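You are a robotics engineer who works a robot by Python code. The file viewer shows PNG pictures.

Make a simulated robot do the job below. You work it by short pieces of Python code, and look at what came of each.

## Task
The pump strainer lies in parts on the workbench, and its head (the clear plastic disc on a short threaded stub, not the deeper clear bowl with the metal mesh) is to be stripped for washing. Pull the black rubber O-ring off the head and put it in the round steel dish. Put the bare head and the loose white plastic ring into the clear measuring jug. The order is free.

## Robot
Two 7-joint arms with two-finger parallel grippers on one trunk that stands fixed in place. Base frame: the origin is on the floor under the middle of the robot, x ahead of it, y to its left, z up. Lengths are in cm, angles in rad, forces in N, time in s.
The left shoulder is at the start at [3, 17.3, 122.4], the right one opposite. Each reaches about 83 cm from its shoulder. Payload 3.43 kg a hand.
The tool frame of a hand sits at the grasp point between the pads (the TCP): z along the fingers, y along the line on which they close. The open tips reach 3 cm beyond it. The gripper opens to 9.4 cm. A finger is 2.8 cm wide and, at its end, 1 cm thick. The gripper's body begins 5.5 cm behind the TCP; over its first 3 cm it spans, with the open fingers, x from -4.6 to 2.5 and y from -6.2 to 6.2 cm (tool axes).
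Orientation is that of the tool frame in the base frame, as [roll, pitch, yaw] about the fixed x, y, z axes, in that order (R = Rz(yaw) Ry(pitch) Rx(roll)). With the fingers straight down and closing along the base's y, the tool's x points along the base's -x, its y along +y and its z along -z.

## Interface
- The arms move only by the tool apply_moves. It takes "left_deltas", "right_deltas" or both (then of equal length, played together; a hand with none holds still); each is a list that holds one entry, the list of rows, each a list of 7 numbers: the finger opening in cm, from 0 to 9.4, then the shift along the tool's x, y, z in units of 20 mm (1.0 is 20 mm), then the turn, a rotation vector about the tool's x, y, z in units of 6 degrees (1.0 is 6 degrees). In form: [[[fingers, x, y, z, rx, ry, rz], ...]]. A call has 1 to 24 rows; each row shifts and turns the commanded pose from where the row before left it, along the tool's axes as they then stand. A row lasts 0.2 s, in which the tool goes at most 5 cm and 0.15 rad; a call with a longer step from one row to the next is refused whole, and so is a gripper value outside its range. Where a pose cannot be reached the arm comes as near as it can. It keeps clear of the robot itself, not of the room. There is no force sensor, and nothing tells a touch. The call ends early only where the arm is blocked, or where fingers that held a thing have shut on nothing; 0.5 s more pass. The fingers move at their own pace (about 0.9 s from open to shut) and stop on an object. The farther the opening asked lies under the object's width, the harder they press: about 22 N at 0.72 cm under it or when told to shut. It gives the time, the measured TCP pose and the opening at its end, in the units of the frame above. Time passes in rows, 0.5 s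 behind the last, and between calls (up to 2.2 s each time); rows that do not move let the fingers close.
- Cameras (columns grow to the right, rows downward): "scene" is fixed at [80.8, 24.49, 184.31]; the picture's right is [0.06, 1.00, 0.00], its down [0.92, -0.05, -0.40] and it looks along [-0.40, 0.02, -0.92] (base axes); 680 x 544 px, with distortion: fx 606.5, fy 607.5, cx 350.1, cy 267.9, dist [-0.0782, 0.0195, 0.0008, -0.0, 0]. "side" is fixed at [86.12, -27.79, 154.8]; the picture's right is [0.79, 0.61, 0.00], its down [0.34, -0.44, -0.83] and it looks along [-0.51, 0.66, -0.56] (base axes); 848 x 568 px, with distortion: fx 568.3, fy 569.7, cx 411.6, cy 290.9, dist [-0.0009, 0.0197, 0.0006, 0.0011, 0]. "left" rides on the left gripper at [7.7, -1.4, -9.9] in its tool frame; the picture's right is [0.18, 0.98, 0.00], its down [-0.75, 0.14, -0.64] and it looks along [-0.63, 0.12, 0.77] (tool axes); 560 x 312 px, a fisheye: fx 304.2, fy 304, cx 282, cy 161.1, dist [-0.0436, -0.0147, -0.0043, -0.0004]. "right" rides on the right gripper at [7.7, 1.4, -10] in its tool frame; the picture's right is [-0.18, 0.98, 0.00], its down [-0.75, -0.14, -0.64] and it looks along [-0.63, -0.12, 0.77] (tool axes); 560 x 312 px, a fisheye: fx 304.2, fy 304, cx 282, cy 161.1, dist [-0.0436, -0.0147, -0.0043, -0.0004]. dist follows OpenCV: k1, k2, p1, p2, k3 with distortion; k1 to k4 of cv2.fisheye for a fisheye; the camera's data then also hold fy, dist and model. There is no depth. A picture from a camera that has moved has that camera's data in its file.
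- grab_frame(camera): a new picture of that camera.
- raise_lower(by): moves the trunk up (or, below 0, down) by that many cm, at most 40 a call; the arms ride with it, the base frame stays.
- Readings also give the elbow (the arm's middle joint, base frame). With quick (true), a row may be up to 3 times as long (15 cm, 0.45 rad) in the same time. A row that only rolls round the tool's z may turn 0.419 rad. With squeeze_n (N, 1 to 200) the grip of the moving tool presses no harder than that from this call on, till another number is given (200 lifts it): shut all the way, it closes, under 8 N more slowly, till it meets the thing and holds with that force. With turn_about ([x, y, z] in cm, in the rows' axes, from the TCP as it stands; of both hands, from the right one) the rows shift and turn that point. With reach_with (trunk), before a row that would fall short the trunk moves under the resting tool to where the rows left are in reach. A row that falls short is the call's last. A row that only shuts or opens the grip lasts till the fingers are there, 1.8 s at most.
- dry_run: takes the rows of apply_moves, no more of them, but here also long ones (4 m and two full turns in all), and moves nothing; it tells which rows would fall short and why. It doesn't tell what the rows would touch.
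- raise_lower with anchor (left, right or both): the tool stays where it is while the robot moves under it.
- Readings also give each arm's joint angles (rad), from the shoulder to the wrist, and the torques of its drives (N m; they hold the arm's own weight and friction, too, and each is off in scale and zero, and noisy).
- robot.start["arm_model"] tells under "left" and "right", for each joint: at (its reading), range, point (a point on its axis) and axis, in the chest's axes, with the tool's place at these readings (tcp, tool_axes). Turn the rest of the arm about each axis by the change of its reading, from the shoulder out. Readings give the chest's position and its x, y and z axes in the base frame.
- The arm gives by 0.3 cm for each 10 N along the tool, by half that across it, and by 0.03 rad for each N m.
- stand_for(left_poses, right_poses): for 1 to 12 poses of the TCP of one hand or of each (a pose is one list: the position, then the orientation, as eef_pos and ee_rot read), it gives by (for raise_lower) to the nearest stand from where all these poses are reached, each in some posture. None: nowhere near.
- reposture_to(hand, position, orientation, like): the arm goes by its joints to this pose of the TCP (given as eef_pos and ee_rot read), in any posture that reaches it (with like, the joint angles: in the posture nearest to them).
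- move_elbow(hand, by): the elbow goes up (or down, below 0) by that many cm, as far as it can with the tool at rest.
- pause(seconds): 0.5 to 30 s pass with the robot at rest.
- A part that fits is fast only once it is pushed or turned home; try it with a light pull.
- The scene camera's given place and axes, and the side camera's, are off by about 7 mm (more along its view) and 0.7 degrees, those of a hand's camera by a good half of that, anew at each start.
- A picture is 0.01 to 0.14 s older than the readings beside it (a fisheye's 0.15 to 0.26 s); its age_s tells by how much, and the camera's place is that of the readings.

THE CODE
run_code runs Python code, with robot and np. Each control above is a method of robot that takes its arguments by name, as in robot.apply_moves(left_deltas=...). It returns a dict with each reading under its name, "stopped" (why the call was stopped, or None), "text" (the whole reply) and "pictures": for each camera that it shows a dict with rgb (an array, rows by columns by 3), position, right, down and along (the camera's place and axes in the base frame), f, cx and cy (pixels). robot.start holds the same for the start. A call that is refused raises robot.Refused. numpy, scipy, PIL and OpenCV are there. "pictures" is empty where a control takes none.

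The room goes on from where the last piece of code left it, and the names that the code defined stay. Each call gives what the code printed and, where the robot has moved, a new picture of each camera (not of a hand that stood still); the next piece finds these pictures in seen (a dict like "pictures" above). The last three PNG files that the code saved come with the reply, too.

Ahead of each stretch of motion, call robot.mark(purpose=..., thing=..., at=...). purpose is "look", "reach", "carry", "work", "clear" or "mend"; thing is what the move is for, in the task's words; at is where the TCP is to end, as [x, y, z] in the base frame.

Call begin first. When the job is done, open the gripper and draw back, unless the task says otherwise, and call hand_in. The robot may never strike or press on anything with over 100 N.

Request:
begin()

```text
The code runs in /workdir/runs/start0.
time: 0.0
left_eef_pos: [38.16, 38.11, 130.0]
left_ee_rot: [3.141, 0.001, -3.141]
left_width: 9.41
left_joint angles: [0.262, 0.096, -0.016, 1.534, -0.339, 1.421, -0.241]
left_joint torques: [-3.21, -10.03, 2.23, -5.88, 0.15, 0.13, -0.07]
left_elbow: [9.11, 29.82, 152.07]
right_eef_pos: [42.91, 0.01, 130.74]
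right_ee_rot: [3.14, -0.001, 3.141]
right_width: 9.4
right_joint angles: [-0.721, 0.499, -0.209, 1.386, -0.202, 1.449, 0.572]
right_joint torques: [-4.45, -12.88, 1.25, -8.28, 0.08, -0.17, 0.06]
right_elbow: [17.13, -15.84, 151.63]
trunk travel left (down, up): [-34.1, 6.9]
chest position: [0.02, -0.07, 122.36]
chest axes: [[1.0, 0.0, 0.0], [0.0, 1.0, 0.0], [0.0, 0.0, 1.0]]
at 0 s; pictures: scene, right, left, side
```

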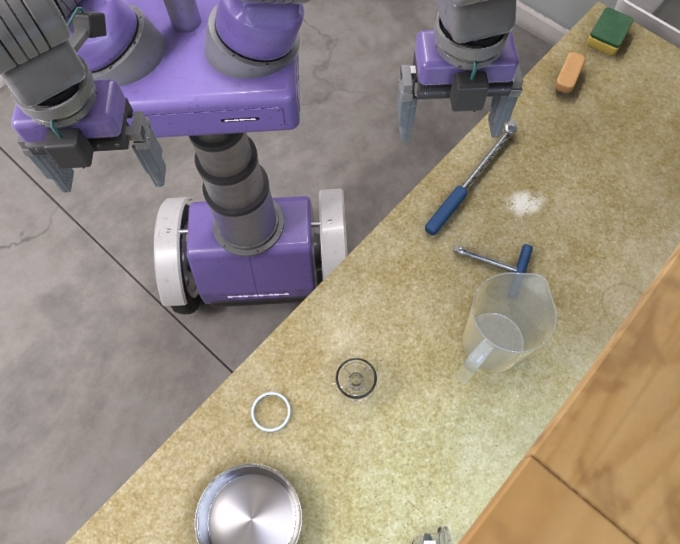

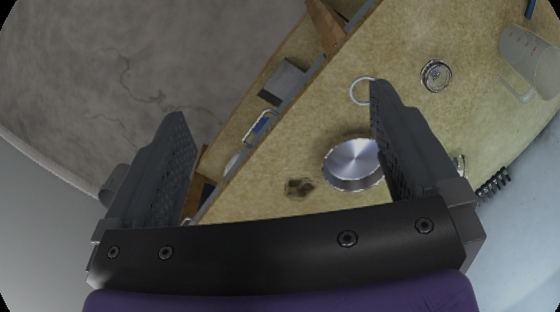

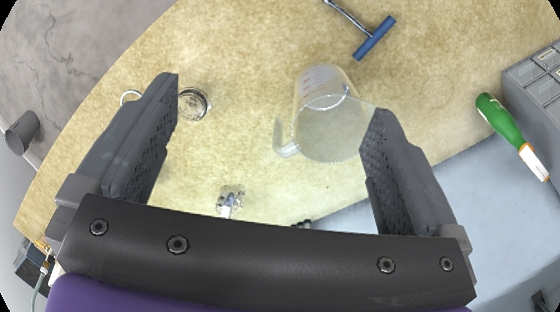

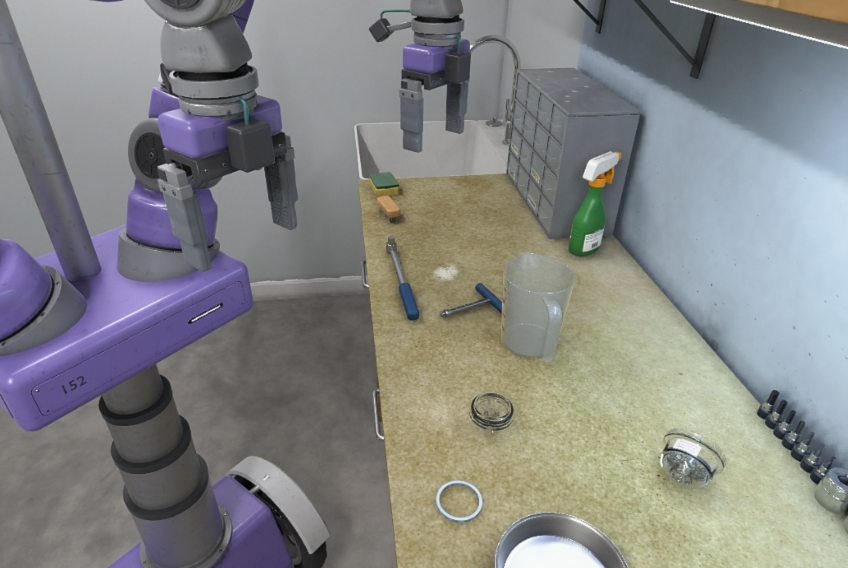

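```python
import cv2
from PIL import Image
s=robot.start
print(s.keys())
for k,v in s['pictures'].items():
    print(k,{a:b for a,b in v.items() if a!='rgb'}, v['rgb'].shape)
print(s['arm_model'])
def crop(pic,box,sc,name):
    im=Image.fromarray(pic['rgb']).crop(box)
    im=im.resize((im.width*sc,im.height*sc),Image.BICUBIC); im.save(name)
P=s['pictures']
crop(P['scene'],(316,340,396,420),10,'a.png')
crop(P['side'],(452,372,532,452),10,'b.png')
crop(P['right'],(396,36,476,116),10,'c.png')
```

```text
dict_keys(['stopped', 'text', 'time', 'left_eef_pos', 'left_ee_rot', 'left_width', 'left_joint angles', 'left_joint torques', 'left_elbow', 'right_eef_pos', 'right_ee_rot', 'right_width', 'right_joint angles', 'right_joint torques', 'right_elbow', 'trunk travel left (down, up)', 'chest position', 'chest axes', 'pictures', 'arm_model'])
scene {'position': array([ 80.8 ,  24.49, 184.31]), 'right': array([0.0551, 0.9985, 0.    ]), 'down': array([ 0.9163, -0.0506, -0.3974]), 'along': array([-0.3968,  0.0219, -0.9177]), 'f': 606.5, 'cx': 350.1, 'cy': 267.9, 'fy': 607.5, 'dist': array([-0.0782,  0.0195,  0.0008, -0.    ,  0.    ]), 'model': 'radial', 'age_s': 0.104} (544, 680, 3)
right {'position': array([ 35.15,   1.49, 140.79]), 'right': array([ 0.1849,  0.9828, -0.0017]), 'down': array([ 0.7543, -0.1408,  0.6413]), 'along': array([ 0.6299, -0.1198, -0.7673]), 'f': 304.2, 'cx': 282.0, 'cy': 161.1, 'fy': 304.0, 'dist': array([-0.0436, -0.0147, -0.0043, -0.0004]), 'model': 'fisheye', 'age_s': 0.242} (312, 560, 3)
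left {'position': array([ 30.46,  36.58, 139.98]), 'right': array([-1.848e-01,  9.828e-01, -1.000e-04]), 'down': array([0.7539, 0.1418, 0.6414]), 'along': array([ 0.6305,  0.1185, -0.7672]), 'f': 304.2, 'cx': 282.0, 'cy': 161.1, 'fy': 304.0, 'dist': array([-0.0436, -0.0147, -0.0043, -0.0004]), 'model': 'fisheye', 'age_s': 0.225} (312, 560, 3)
side {'position': array([ 86.12, -27.79, 154.8 ]), 'right': array([0.7915, 0.6112, 0.    ]), 'down': array([ 0.3396, -0.4399, -0.8314]), 'along': array([-0.5081,  0.658 , -0.5557]), 'f': 568.3, 'cx': 411.6, 'cy': 290.9, 'fy': 569.7, 'dist': array([-0.0009,  0.0197,  0.0006,  0.0011,  0.    ]), 'model': 'radial', 'age_s': 0.089} (568, 848, 3)
{'left': {'at': [0.2618, 0.09687, -0.01484, 1.5338, -0.33877, 1.42052, -0.24051], 'range': [[-2.25147, 2.25147], [-1.46608, 2.05949], [-2.56563, 2.56563], [0.03491, 2.56563], [-2.86234, 2.86234], [-2.00713, 2.00713], [-3.00197, 3.00197]], 'point': [[3.0, 11.92, -14.85], [3.0, 17.34, 0.0], [3.9, 20.87, 8.96], [9.41, 29.89, 29.21], [18.76, 33.4, 31.1], [38.19, 38.17, 28.07], [38.19, 38.17, 21.07]], 'axis': [[0.0, 0.3429, 0.9394], [-0.2588, 0.9074, -0.3312], [-0.0934, -0.3648, -0.9264], [-0.2731, 0.9042, -0.3285], [-0.9603, -0.2356, 0.1497], [-0.2383, 0.9712, 0.0], [0.0001, 0.0, 1.0]], 'slides': [False, False, False, False, False, False, False], 'tcp': [38.19, 38.17, 7.57], 'tool_axes': [[-1.0, -0.0001, 0.0001], [-0.0001, 1.0, 0.0], [-0.0001, 0.0, -1.0]]}, 'right': {'at': [-0.72152, 0.49847, -0.20944, 1.38649, -0.20263, 1.44845, 0.57194], 'range': [[-2.25147, 2.25147], [-1.46608, 2.05949], [-2.56563, 2.56563], [0.03491, 2.56563], [-2.86234, 2.86234], [-2.00713, 2.00713], [-3.00197, 3.00197]], 'point': [[3.0, -11.92, -14.85], [3.0, -17.34, 0.0], [6.47, -17.39, 9.03], [17.35, -15.55, 29.03], [26.04,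 -10.81, 31.32], [42.94, 0.06, 28.85], [42.94, 0.06, 21.85]], 'axis': [[0.0, 0.3429, -0.9394], [-0.6606, 0.7052, 0.2574], [0.3589, -0.0045, 0.9334], [-0.5091, 0.8372, 0.1998], [0.8349, 0.5368, -0.1221], [-0.5408, 0.8411, 0.0001], [0.0, 0.0001, -1.0]], 'slides': [False, False, False, False, False, False, False], 'tcp': [42.94, 0.06, 8.35], 'tool_axes': [[-1.0, 0.0006, 0.0], [0.0006, 1.0, 0.0001], [0.0, 0.0001, -1.0]]}}
at 0 s; pictures: a.png, b.png, c.png
```

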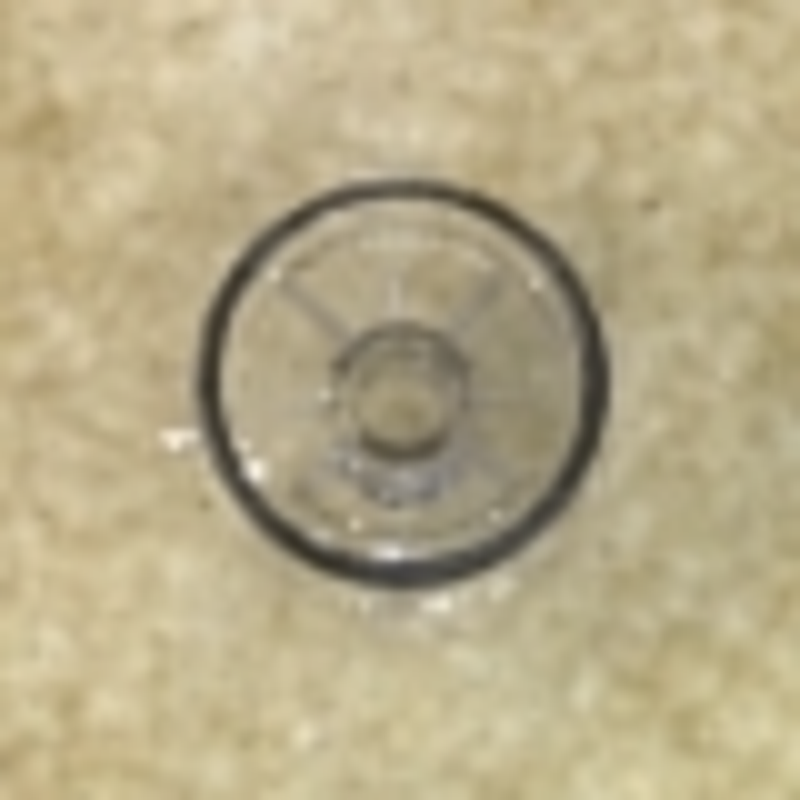

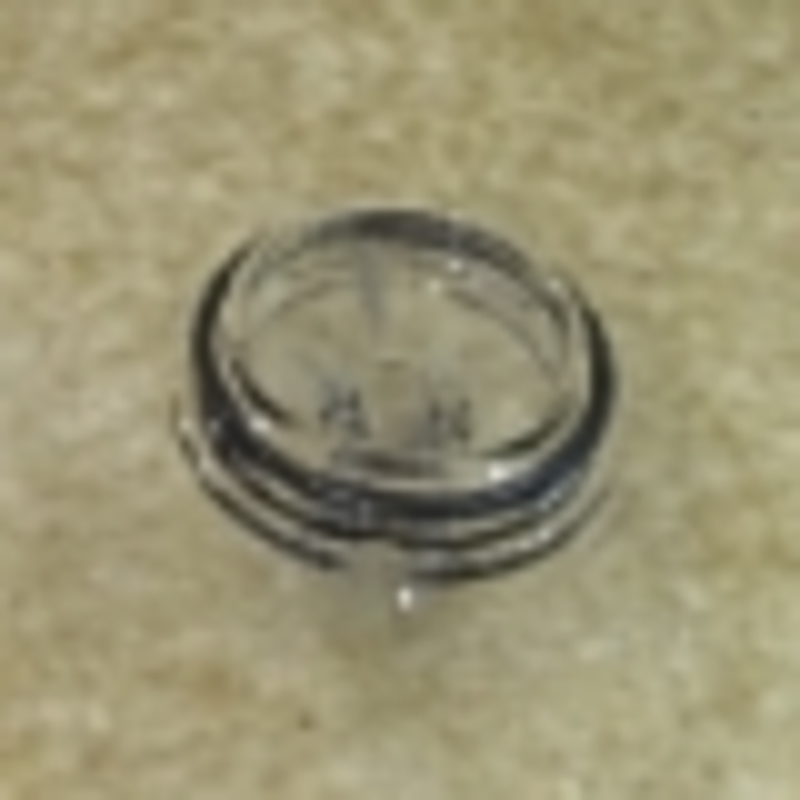

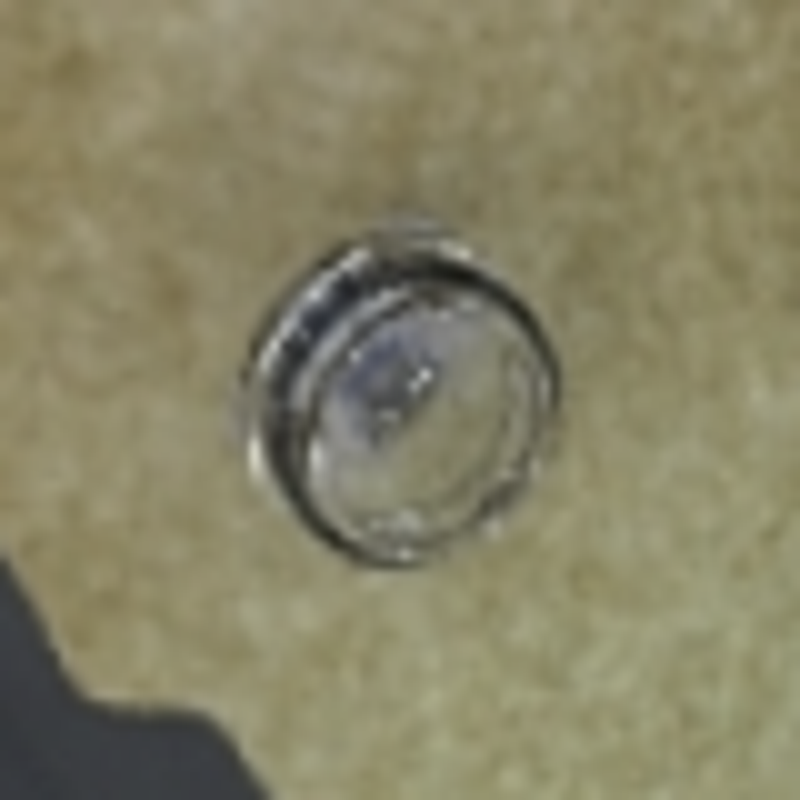

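```python
from scipy.spatial.transform import Rotation as Rot
from scipy.optimize import least_squares
def Kof(p): return np.array([[p['f'],0,p['cx']],[0,p.get('fy',p['f']),p['cy']],[0,0,1.]])
def Rof(p):
    R=np.array([p['right'],p['down'],p['along']],float)
    u,_,vt=np.linalg.svd(R); return u@vt
def ray(p,uv):
    pt=np.array(uv,float).reshape(-1,1,2)
    if p['model']=='fisheye': n=cv2.fisheye.undistortPoints(pt,Kof(p),np.array(p['dist'],float))
    else: n=cv2.undistortPoints(pt,Kof(p),np.array(p['dist'],float))
    n=n.reshape(-1,2); d=np.c_[n,np.ones(len(n))]@Rof(p)
    d/=np.linalg.norm(d,axis=1)[:,None]
    return d[0] if len(d)==1 else d
def proj(p,X):
    X=np.array(X,float).reshape(-1,3); c=(X-p['position'])@Rof(p).T
    if p['model']=='fisheye': uv,_=cv2.fisheye.projectPoints(c.reshape(-1,1,3),np.zeros(3),np.zeros(3),Kof(p),np.array(p['dist'],float))
    else: uv,_=cv2.projectPoints(c,np.zeros(3),np.zeros(3),Kof(p),np.array(p['dist'],float))
    uv=uv.reshape(-1,2); return uv[0] if len(uv)==1 else uv
def tri(obs):
    A=np.zeros((3,3));b=np.zeros(3)
    for p,uv in obs:
        d=ray(p,uv);M=np.eye(3)-np.outer(d,d);A+=M;b+=M@p['position']
    X=np.linalg.solve(A,b)
    return X,[np.round(proj(p,X)-uv,1) for p,uv in obs]
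def onz(p,uv,z):
    d=ray(p,uv); 
    if d.ndim==1: return p['position']+d*(z-p['position'][2])/d[2]
    return p['position']+d*((z-p['position'][2])/d[:,2])[:,None]
np.set_printoptions(precision=2,suppress=True,linewidth=160)
print('oring',tri([(P['scene'],(355.8,377.9)),(P['side'],(492,408.5)),(P['right'],(436.5,76.5)),(P['left'],(193,104))]))
print('oring',tri([(P['scene'],(355.8,377.9)),(P['side'],(492,408.5))]))
print('white',tri([(P['scene'],(270.5,411.5)),(P['side'],(459,501))]))
print('powder',tri([(P['scene'],(524,203)),(P['side'],(445,272))]))
print('tkey',tri([(P['scene'],(458,251)),(P['side'],(444,314))]))
crop(P['left'],(153,64,233,144),10,'a.png')
crop(P['side'],(400,230,750,568),3,'b.png')
crop(P['scene'],(180,240,600,544),3,'c.png')
```

```text
oring (array([59.08, 26.14, 93.73]), [array([-2.8, -4.2]), array([-1.3,  4.9]), array([ 1.9, -0.3]), array([2.4, 3.9])])
oring (array([59.52, 26.4 , 94.53]), [array([-0.8, -2.7]), array([2.7, 1.3])])
white (array([63.  , 13.06, 90.5 ]), [array([-0.9, -3.4]), array([3.7, 1.9])])
powder (array([29.07, 58.25, 90.62]), [array([-0.7, -1.8]), array([1.4, 0.8])])
tkey (array([38.  , 45.11, 91.11]), [array([-0.8, -2. ]), array([1.7, 0.9])])
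at 0 s; pictures: a.png, b.png, c.png
```

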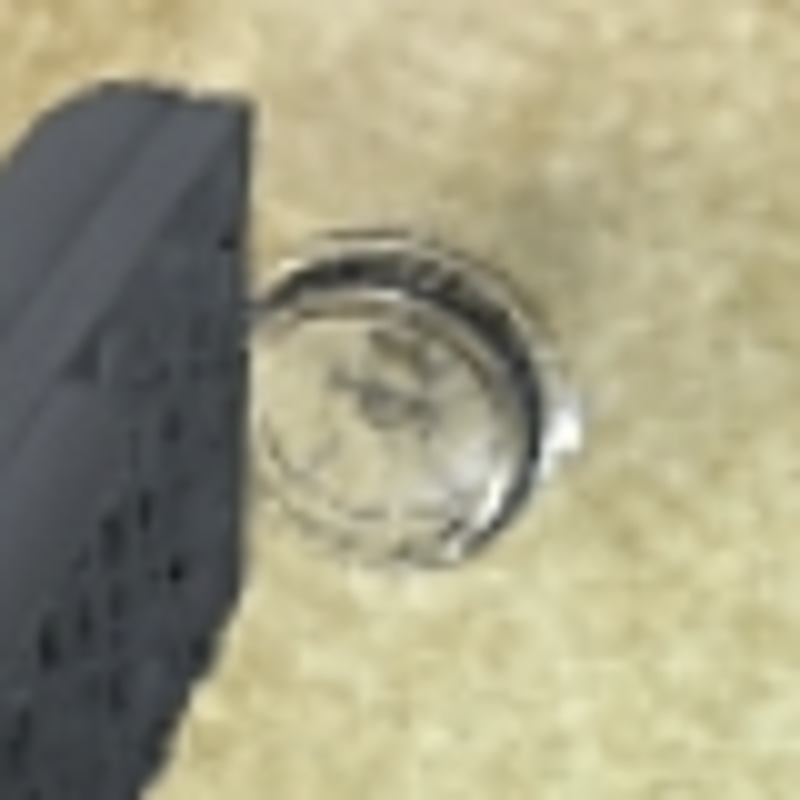

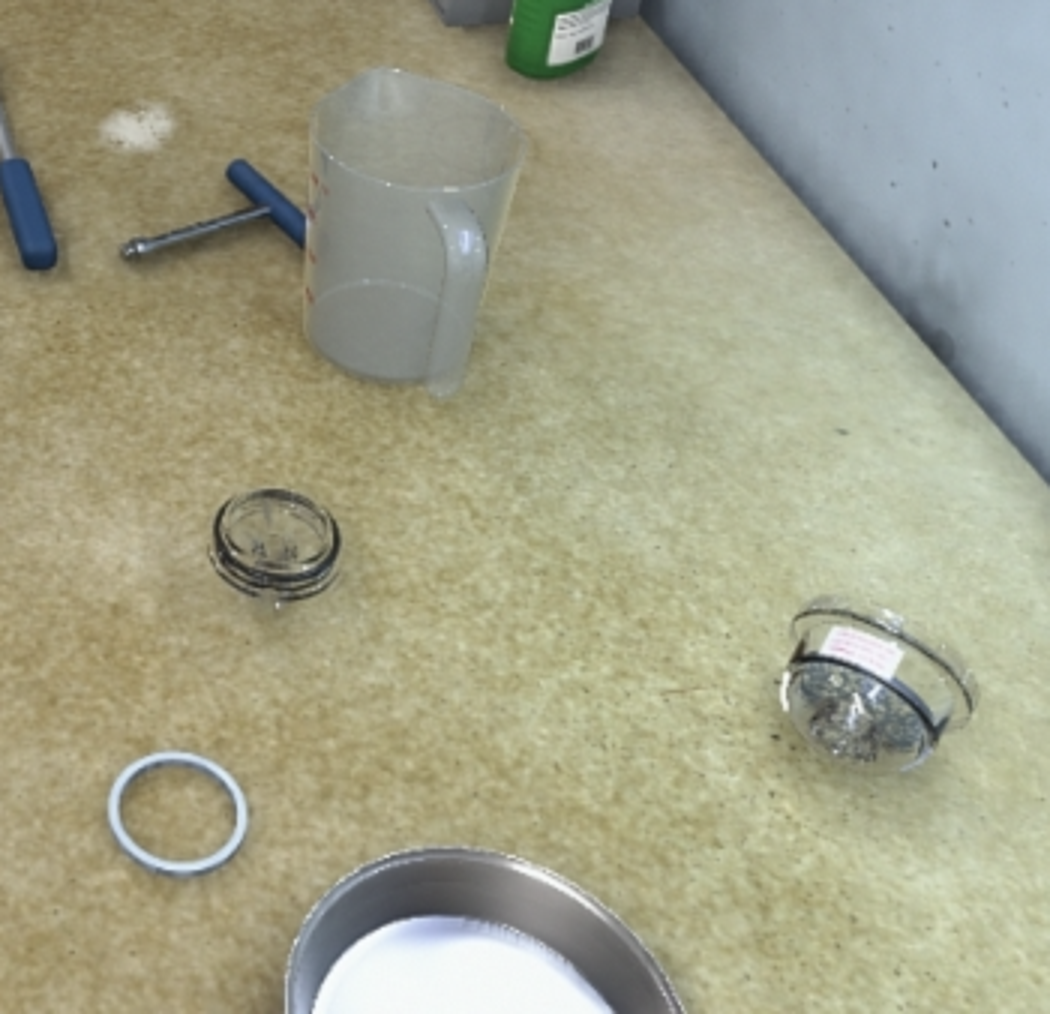

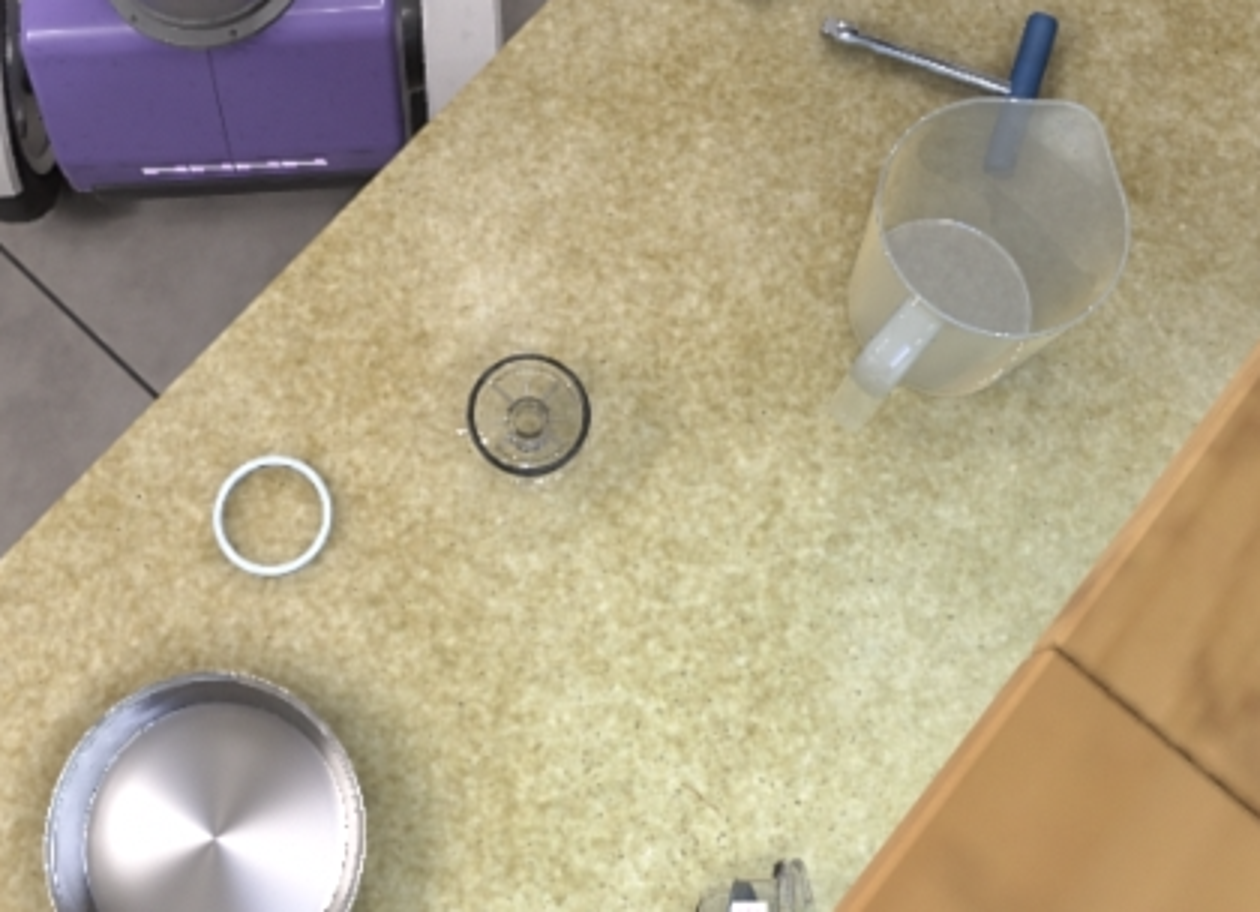

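```python
crop(P['side'],(140,60,330,290),5,'a.png')
crop(P['side'],(350,0,510,170),6,'b.png')
crop(P['scene'],(380,10,540,160),6,'c.png')
for uv in [(68,543),(340,265),(598,3)]: print('edge',onz(P['scene'],uv,90.3))
print('dish bottom',onz(P['scene'],(251.5,520),90.5))
print('dish',tri([(P['scene'],(251.5,520)),(P['right'],(355,158))]))
for uv in [(615,238),(760,405),(847,520)]: print('wall',onz(P['side'],uv,90.3))
print('spout',tri([(P['scene'],(542,275.5)),(P['side'],(528,253))]))
print('handle top',tri([(P['scene'],(489,342)),(P['side'],(550,297))]))
print('bowl',onz(P['side'],(688,468),92))
```

```text
edge [ 81.17 -16.47  90.3 ]
edge [39.52 25.06 90.3 ]
edge [-18.98  83.52  90.3 ]
dish bottom [79.05 10.3  90.5 ]
dish (array([79.13,  9.88, 89.6 ]), [array([-2. ,  0.8]), array([ 1.2, -0.6])])
wall [51.51 95.85 90.3 ]
wall [89.89 56.55 90.3 ]
wall [102.53  41.07  90.3 ]
spout (array([ 49.02,  53.88, 104.5 ]), [array([0.1, 0.2]), array([-0.2, -0.1])])
handle top (array([ 57.96,  44.98, 103.56]), [array([-0.3, -0.9]), array([0.8, 0.3])])
bowl [84.61 35.37 92.  ]
at 0 s; pictures: a.png, b.png, c.png
```

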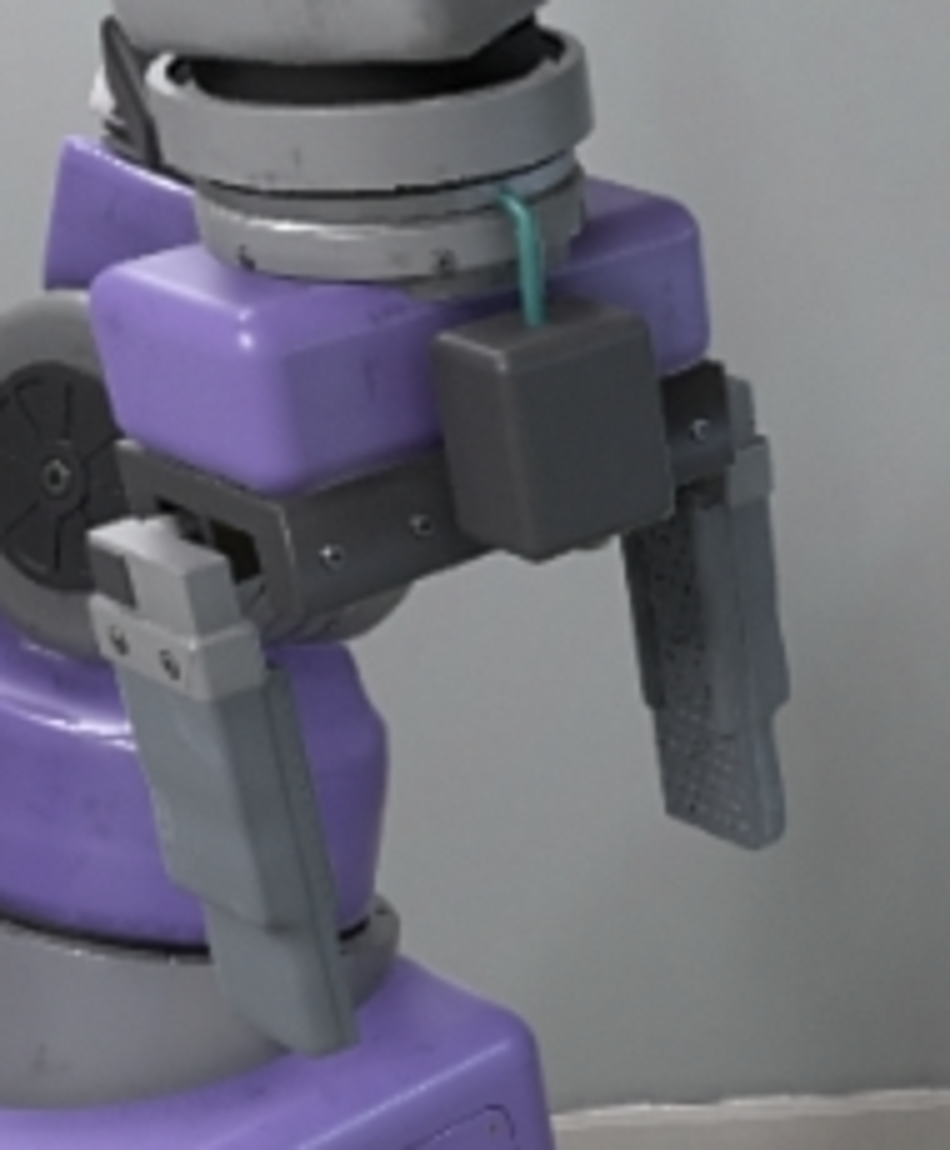

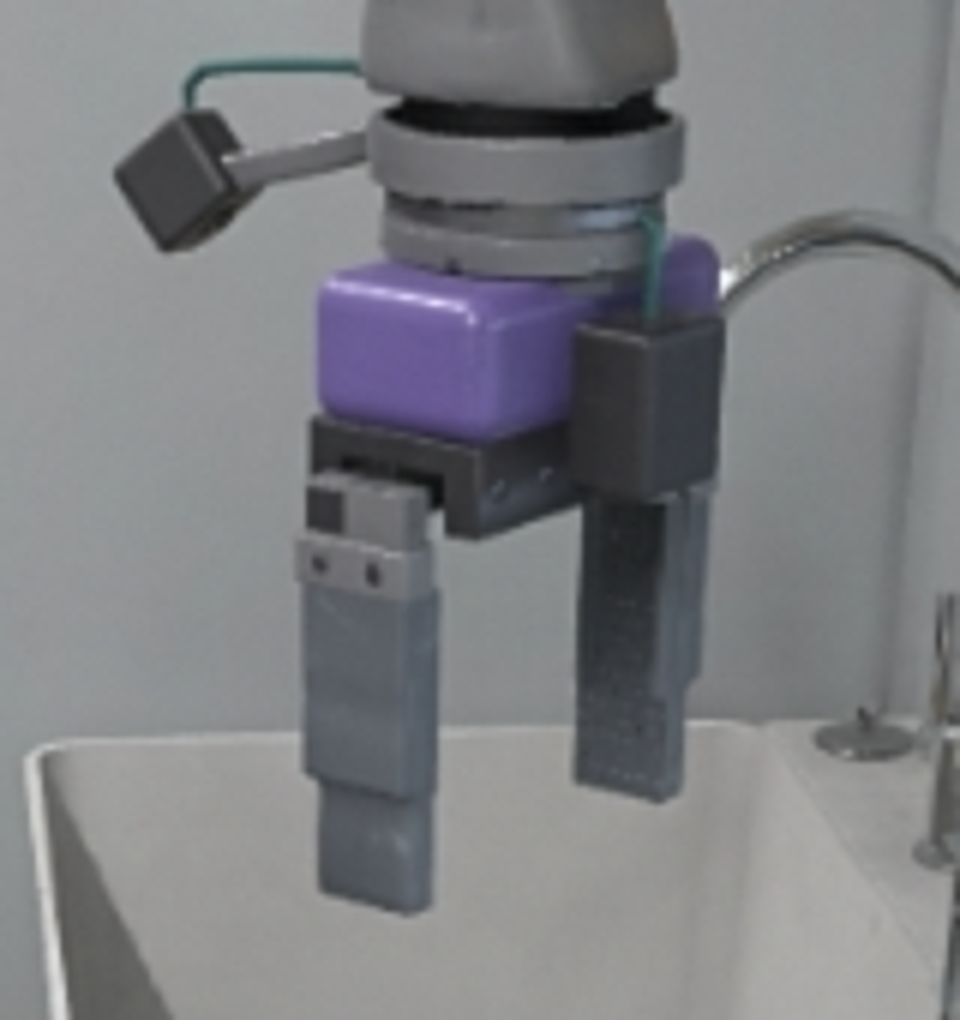

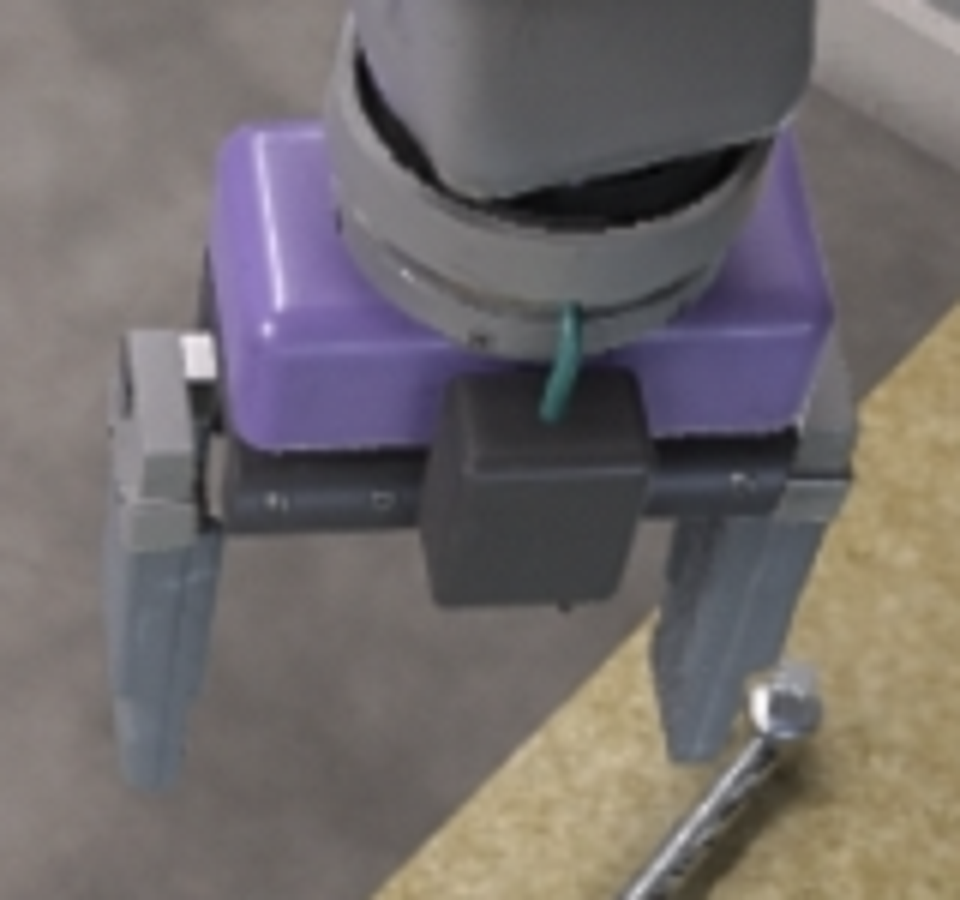

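```python
from scipy.spatial.transform import Slerp
from scipy.interpolate import CubicSpline, PchipInterpolator
def Rrpy(e): return Rot.from_euler('xyz',e).as_matrix()
def rpy(R): return Rot.from_matrix(R).as_euler('xyz')
def Rz(d): return Rot.from_euler('z',d,degrees=True).as_matrix()
def Ry(d): return Rot.from_euler('y',d,degrees=True).as_matrix()
def Rx(d): return Rot.from_euler('x',d,degrees=True).as_matrix()
DOWN=np.diag([-1.,1,-1])
def ori(yaw=0,tilt=0,roll=0):
    # fingers tilted from straight down toward heading 'yaw' by 'tilt'; then rolled about own z
    return Rz(yaw)@Ry(-tilt)@DOWN@Rz(roll)
last=robot.start
cmd={h:[np.array(last[h+'_eef_pos'],float),Rrpy(last[h+'_ee_rot']),9.4] for h in('left','right')}
LOG=[]
def meas(h,r=None):
    r=r or last
    return np.array(r[h+'_eef_pos'],float),Rrpy(r[h+'_ee_rot'])
def to_rows(h,poses):
    p,R,g=cmd[h]; rows=[]
    for q,Q,w in poses:
        d=R.T@(q-p)/2.0; rv=np.degrees(Rot.from_matrix(R.T@Q).as_rotvec())/6.0
        rows.append([float(w)]+[float(x) for x in d]+[float(x) for x in rv]); p,R=q,Q
    return rows
def path(h,wps,n=None,vmax=3.5,wmax=0.12,ease=True):
    # wps: list of (pos,R,grip); smooth path through them
    pts=[cmd[h]]+[[np.array(a,float),b,c] for a,b,c in wps]
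    L=[0]
    for a,b in zip(pts[:-1],pts[1:]):
        L.append(L[-1]+max(np.linalg.norm(b[0]-a[0])/vmax,Rot.from_matrix(a[1].T@b[1]).magnitude()/wmax,1e-3))
    L=np.array(L)
    if n is None: n=max(1,int(np.ceil(L[-1]+(1.0 if ease else 0))))
    v=np.ones(n)
    if ease and n>2: v[0]=v[-1]=0.5
    s=np.minimum(np.cumsum(v)/v.sum()*L[-1],L[-1])
    sp=PchipInterpolator(L,np.array([a[0] for a in pts])); sl=Slerp(L,Rot.from_matrix([a[1] for a in pts]))
    return [(sp(t),sl(t).as_matrix(),float(np.interp(t,L,[a[2] for a in pts]))) for t in s]
def show(r,hs=('left','right')):
    print('t',r['time'],'stopped',r['stopped'],'chest',r['chest position'])
    for h in hs:
        p,R=meas(h,r)
        print(h,'pos',p,'err',p-cmd[h][0],'rot err deg',np.degrees(Rot.from_matrix(R@cmd[h][1].T).as_rotvec()),'w',r[h+'_width'],'\n  q',r[h+'_joint angles'],'tau',r[h+'_joint torques'],'elbow',r[h+'_elbow'])
def play(left=None,right=None,dry=False,**kw):
    global last
    a={}
    if left is not None: a['left_deltas']=[to_rows('left',left)]
    if right is not None: a['right_deltas']=[to_rows('right',right)]
    if dry:
        r=robot.dry_run(**a); print(r['text']); return r
    r=robot.apply_moves(**a,**kw); last=r
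    for h,ps in(('left',left),('right',right)):
        if ps is not None:
            cmd[h]=[np.array(ps[-1][0]),ps[-1][1],ps[-1][2]]
    show(r,[h for h,ps in(('left',left),('right',right)) if ps is not None])
    if r['stopped']: print(r['text'])
    LOG.append(r)
    return r
def snap(c):
    r=robot.grab_frame(camera=c); return r['pictures'][c]
ps=path('left',[([53,23,104],ori(0,0),8.0),([62.7,12.8,93.1],ori(0,0),8.0)])
print(len(ps)); play(left=ps,dry=True)
def pose(p,R): return [float(x) for x in p]+[float(x) for x in rpy(R)]
print(robot.stand_for(left_poses=[pose([62.7,12.8,93.1],ori(0,0))])['text'])
print(robot.stand_for(left_poses=[pose([77,10,97],ori(-5,50))])['text'])
print(robot.stand_for(right_poses=[pose([75,9,99],ori(20,70))])['text'])
print(robot.stand_for(right_poses=[pose([50,46,109],ori(53,80))])['text'])
print(robot.stand_for(right_poses=[pose([57.5,25,95],ori(38,55))])['text'])
```

```text
16
every row is in reach
by: None
by: -10.0
by: -10.0
by: -10.0
by: -10.0
at 0 s; pictures: scene, side
```

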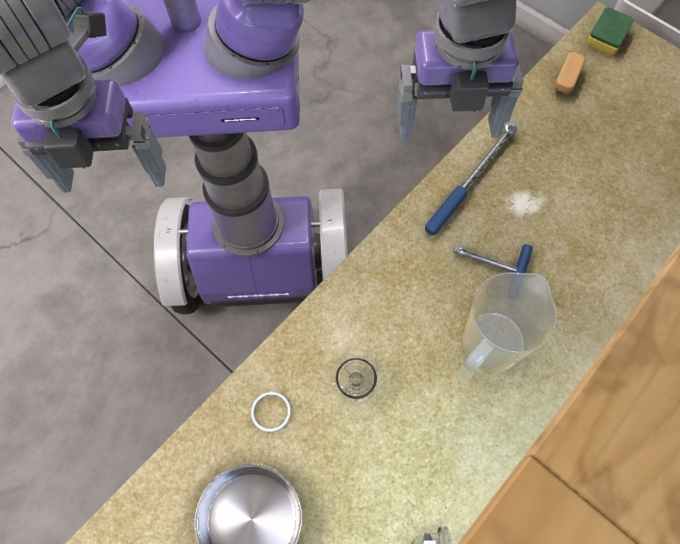

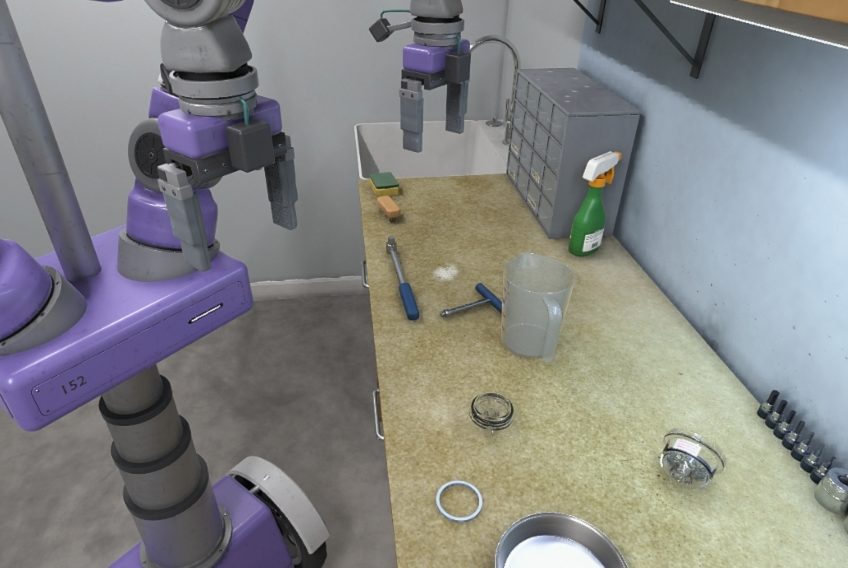

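```python
AM=robot.start['arm_model']
def fk(h,q,cz=None,pts=False):
    m=AM[h]; R=np.eye(3); t=np.zeros(3); J=[]
    c=np.array([0,0,cz if cz is not None else last['chest position'][2]])
    for i in range(7):
        a=np.array(m['axis'][i]); a=a/np.linalg.norm(a); p=np.array(m['point'][i])
        J.append((R@p+t+c,R@a))
        Ri=Rot.from_rotvec(a*(q[i]-m['at'][i])).as_matrix()
        t=t+R@(p-Ri@p); R=R@Ri
    P_=R@np.array(m['tcp'])+t+c; Q=R@np.array(m['tool_axes']).T
    return (P_,Q,J) if pts else (P_,Q)
def ik(h,p,R,q0=None,cz=None):
    q0=np.array(q0 if q0 is not None else last[h+'_joint angles'],float)
    lo,hi=np.array(AM[h]['range']).T
    def f(q):
        a,b=fk(h,q,cz); return np.r_[a-p,20*Rot.from_matrix(b@R.T).as_rotvec(),0.05*(q-q0)]
    s=least_squares(f,np.clip(q0,lo+.02,hi-.02),bounds=(lo+.01,hi-.01))
    return s.x,np.linalg.norm(s.fun[:6])
for cz in(122.4,112.4):
    print('cz',cz)
    for h,p,R,n in [('left',[62.7,12.8,93.1],ori(0,0),'white'),('left',[59,26,96],ori(0,0),'head'),('left',[75,10,97],ori(-5,40),'dish'),('left',[53,49,100],ori(30,0),'jug'),
              ('right',[75,9,99],ori(20,65),'dish'),('right',[50,46,109],ori(53,80),'jug'),('right',[57.5,25,95],ori(38,45),'head'),('right',[50,20,110],ori(38,0),'air')]:
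        print(h,n,*ik(h,np.array(p),R,cz=cz))
_,_,J=fk('left',[0,0,0,0.04,0,0,0],pts=True);print(np.linalg.norm(J[5][0]-J[1][0]))
for e in (0.2,0.3,.4,.5,.7): _,_,J=fk('left',[0,0,0,e,0,0,0],pts=True);print(e,np.linalg.norm(J[5][0]-J[1][0]))
# shelf edge
def plane(p,a,b):
    n=np.cross(ray(p,a),ray(p,b)); return n/np.linalg.norm(n)
n=plane(P['scene'],(679,246),(459,543))
for uv in[(672,2),(847,44)]:
    d=ray(P['side'],uv); o=P['side']['position']; print('shelf',o+d*(n@(P['scene']['position']-o))/(n@d))
```

```text
cz 122.4
left white [-0.04  1.39 -0.04  0.72 -0.35  1.07  0.2 ] 0.0005179920106087588
left head [ 0.15  1.1  -0.05  1.07 -0.37  0.94  0.04] 0.00016581216255224477
left dish [-0.12  1.39 -0.21  0.79 -0.34  0.31  0.23] 0.0003500747110253373
left jug [ 0.51  1.   -0.09  0.87 -0.25  1.1   0.07] 0.00030683492870700195
right dish [-0.44  1.59 -0.5   0.79 -0.14 -0.23  0.33] 0.00041422189610686817
right jug [-1.03  1.64 -0.38  0.84  0.02 -0.43  0.17] 0.00046718014187772293
right head [-0.73  1.48 -0.3   1.14 -0.36 -0.04  0.38] 0.0003515235667339015
right air [-0.7   1.31 -0.05  0.72 -0.23  1.34  0.09] 0.0005058705814404582
cz 112.4
left white [-0.09  1.19 -0.03  0.8  -0.35  1.2   0.21] 0.0004262682574081713
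left head [ 0.11  0.93 -0.03  1.08 -0.36  1.11  0.04] 0.00017090846242688107
left dish [-0.16  1.19 -0.15  0.87 -0.4   0.44  0.25] 0.0002830896640313563
left jug [ 0.46  0.87 -0.09  0.82 -0.25  1.29  0.06] 0.00038882478179099556
right dish [-0.5   1.35 -0.45  0.96 -0.26 -0.15  0.37] 0.00037543572617342155
right jug [-1.08  1.44 -0.39  0.92 -0.08 -0.31  0.27] 0.0004427002819377926
right head [-0.74  1.25 -0.23  1.24 -0.44  0.09  0.39] 0.00030964900028806406
right air [-0.73  1.39 -0.12  0.23 -0.15  1.74  0.03] 0.20603646255009136
62.12403540265206
0.2 62.39431517720257
0.3 62.3608865480742
0.4 62.171831733166194
0.5 61.827625503391666
0.7 60.67760434080635
shelf [ 65.43  47.39 146.  ]
shelf [ 83.73  29.06 146.15]
at 0 s; pictures: none, as the robot has not moved
```

```python
robot.mark(purpose='reach',thing='loose white plastic ring',at=[62.7,12.8,93.2])
ps=path('left',[([55,22,103],ori(0,0),8.4)])
r=play(left=ps)
V1={c:snap(c) for c in('left','right','scene','side')}; V1['r']=r
uv=proj(V1['left'],[59.1,26.1,93.7]);print(uv)
u,v=map(int,uv)
crop(V1['left'],(u-70,v-70,u+70,v+70),7,'a.png')
```

```text
t 3.0 stopped None chest [0.01, -0.07, 122.36]
left pos [ 54.89  22.   103.2 ] err [-0.11  0.    0.2 ] rot err deg [ 0.15  0.17 -0.03] w 8.44 
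  q [0.07, 0.857, -0.01, 1.388, -0.436, 0.922, 0.194] tau [-5.84, -16.91, 2.35, -4.85, 0.13, 0.03, -0.13] elbow [29.63, 25.53, 139.2]
[323.53 125.8 ]
at 3 s; pictures: scene, left, side, a.png
```

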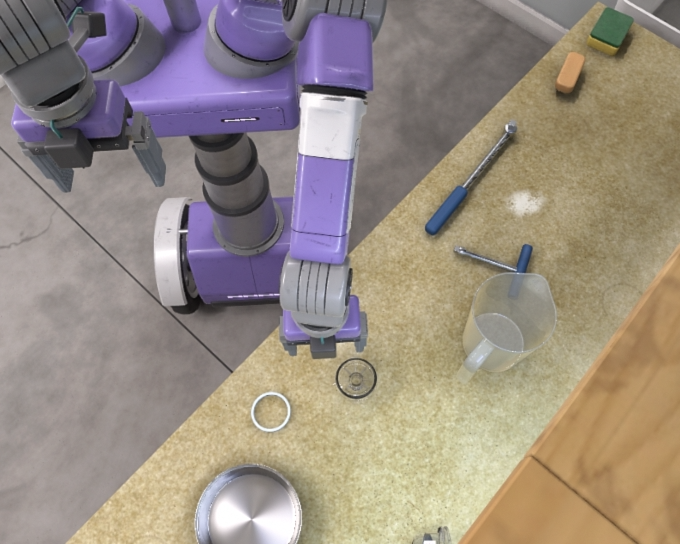

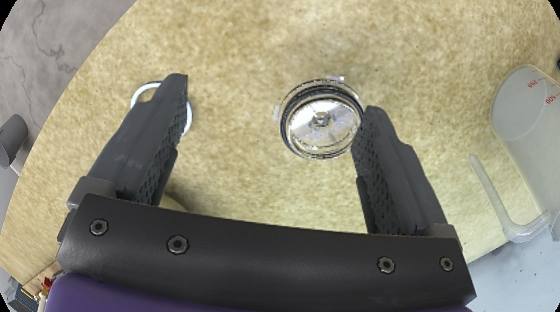

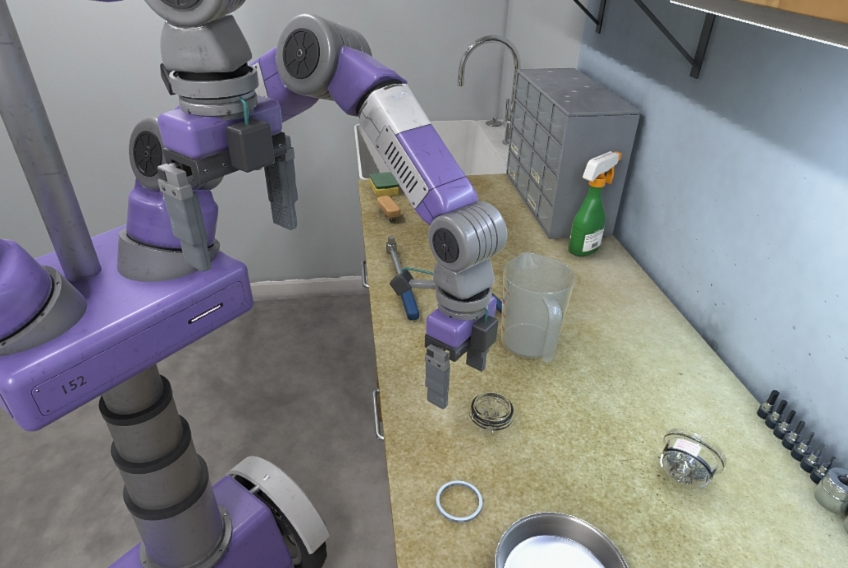

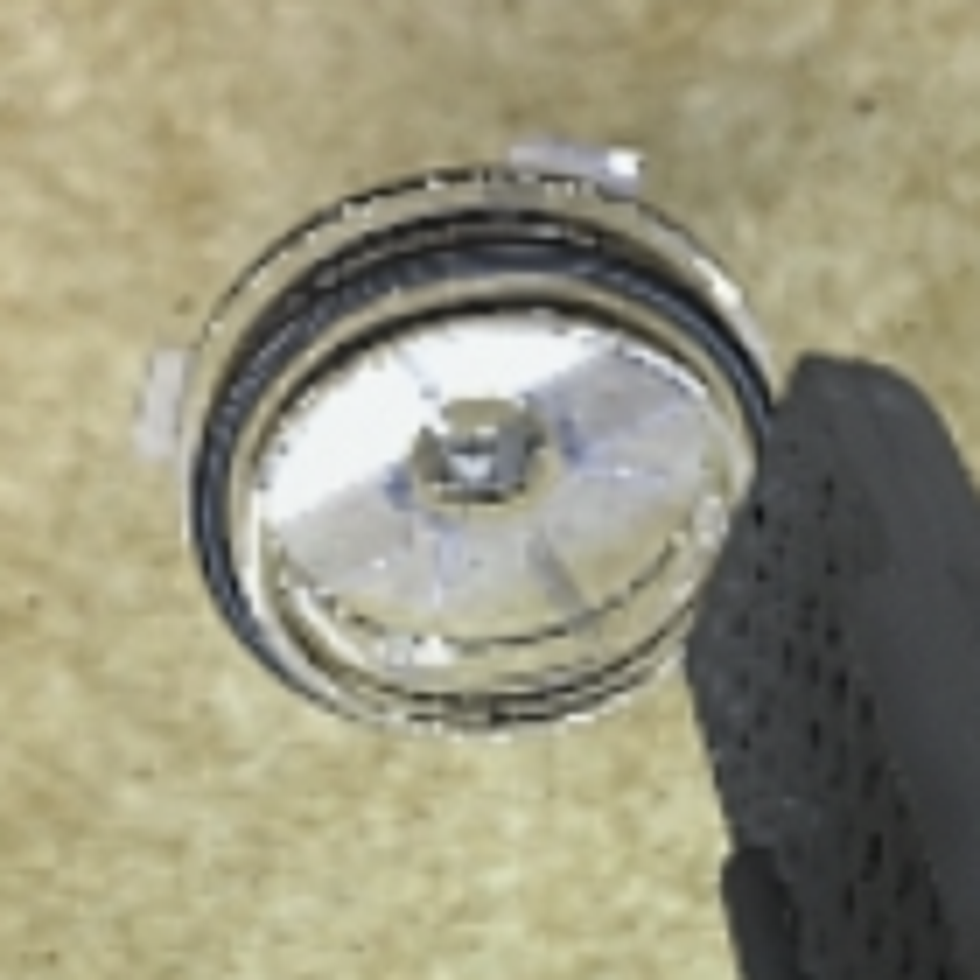

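```python
def snapavg(c,n=8):
    ps=[snap(c) for _ in range(n)]
    p=dict(ps[-1]); a=np.array([x['rgb'] for x in ps],float); p['rgbf']=a.mean(0); p['rgb']=np.clip(a.mean(0)+.5,0,255).astype(np.uint8); p['sd']=a.std(0).mean()
    return p
def views(cs=('left','right','scene','side'),n=6):
    V={c:snapavg(c,n) for c in cs}; V['r']=last; return V
import time
t=time.time(); V1=views(); print(time.time()-t, [V1[c]['sd'] for c in('left','right','scene','side')])
crop(V1['left'],(u-55,v-60,u+55,v+50),9,'a.png')
ps=path('left',[([62.5,12.9,96.0],ori(0,0),8.0)])
r=play(left=ps)
V2=views()
crop(V2['left'],(0,0,560,312),3,'b.png')
```

```text
9.278879642486572 [np.float64(8.079778713203643), np.float64(5.436581683521852), np.float64(0.6626039682624316), np.float64(0.6629380694702078)]
t 4.6 stopped None chest [0.02, -0.07, 122.36]
left pos [62.5  12.92 96.  ] err [0.   0.02 0.  ] rot err deg [ 0.15  0.17 -0.03] w 8.13 
  q [-0.033, 1.314, 0.005, 0.784, -0.403, 1.094, 0.232] tau [-6.7, -19.4, 1.56, -5.07, 0.12, 0.01, -0.09] elbow [35.07, 17.87, 127.41]
at 5 s; pictures: scene, left, side, a.png, b.png
```

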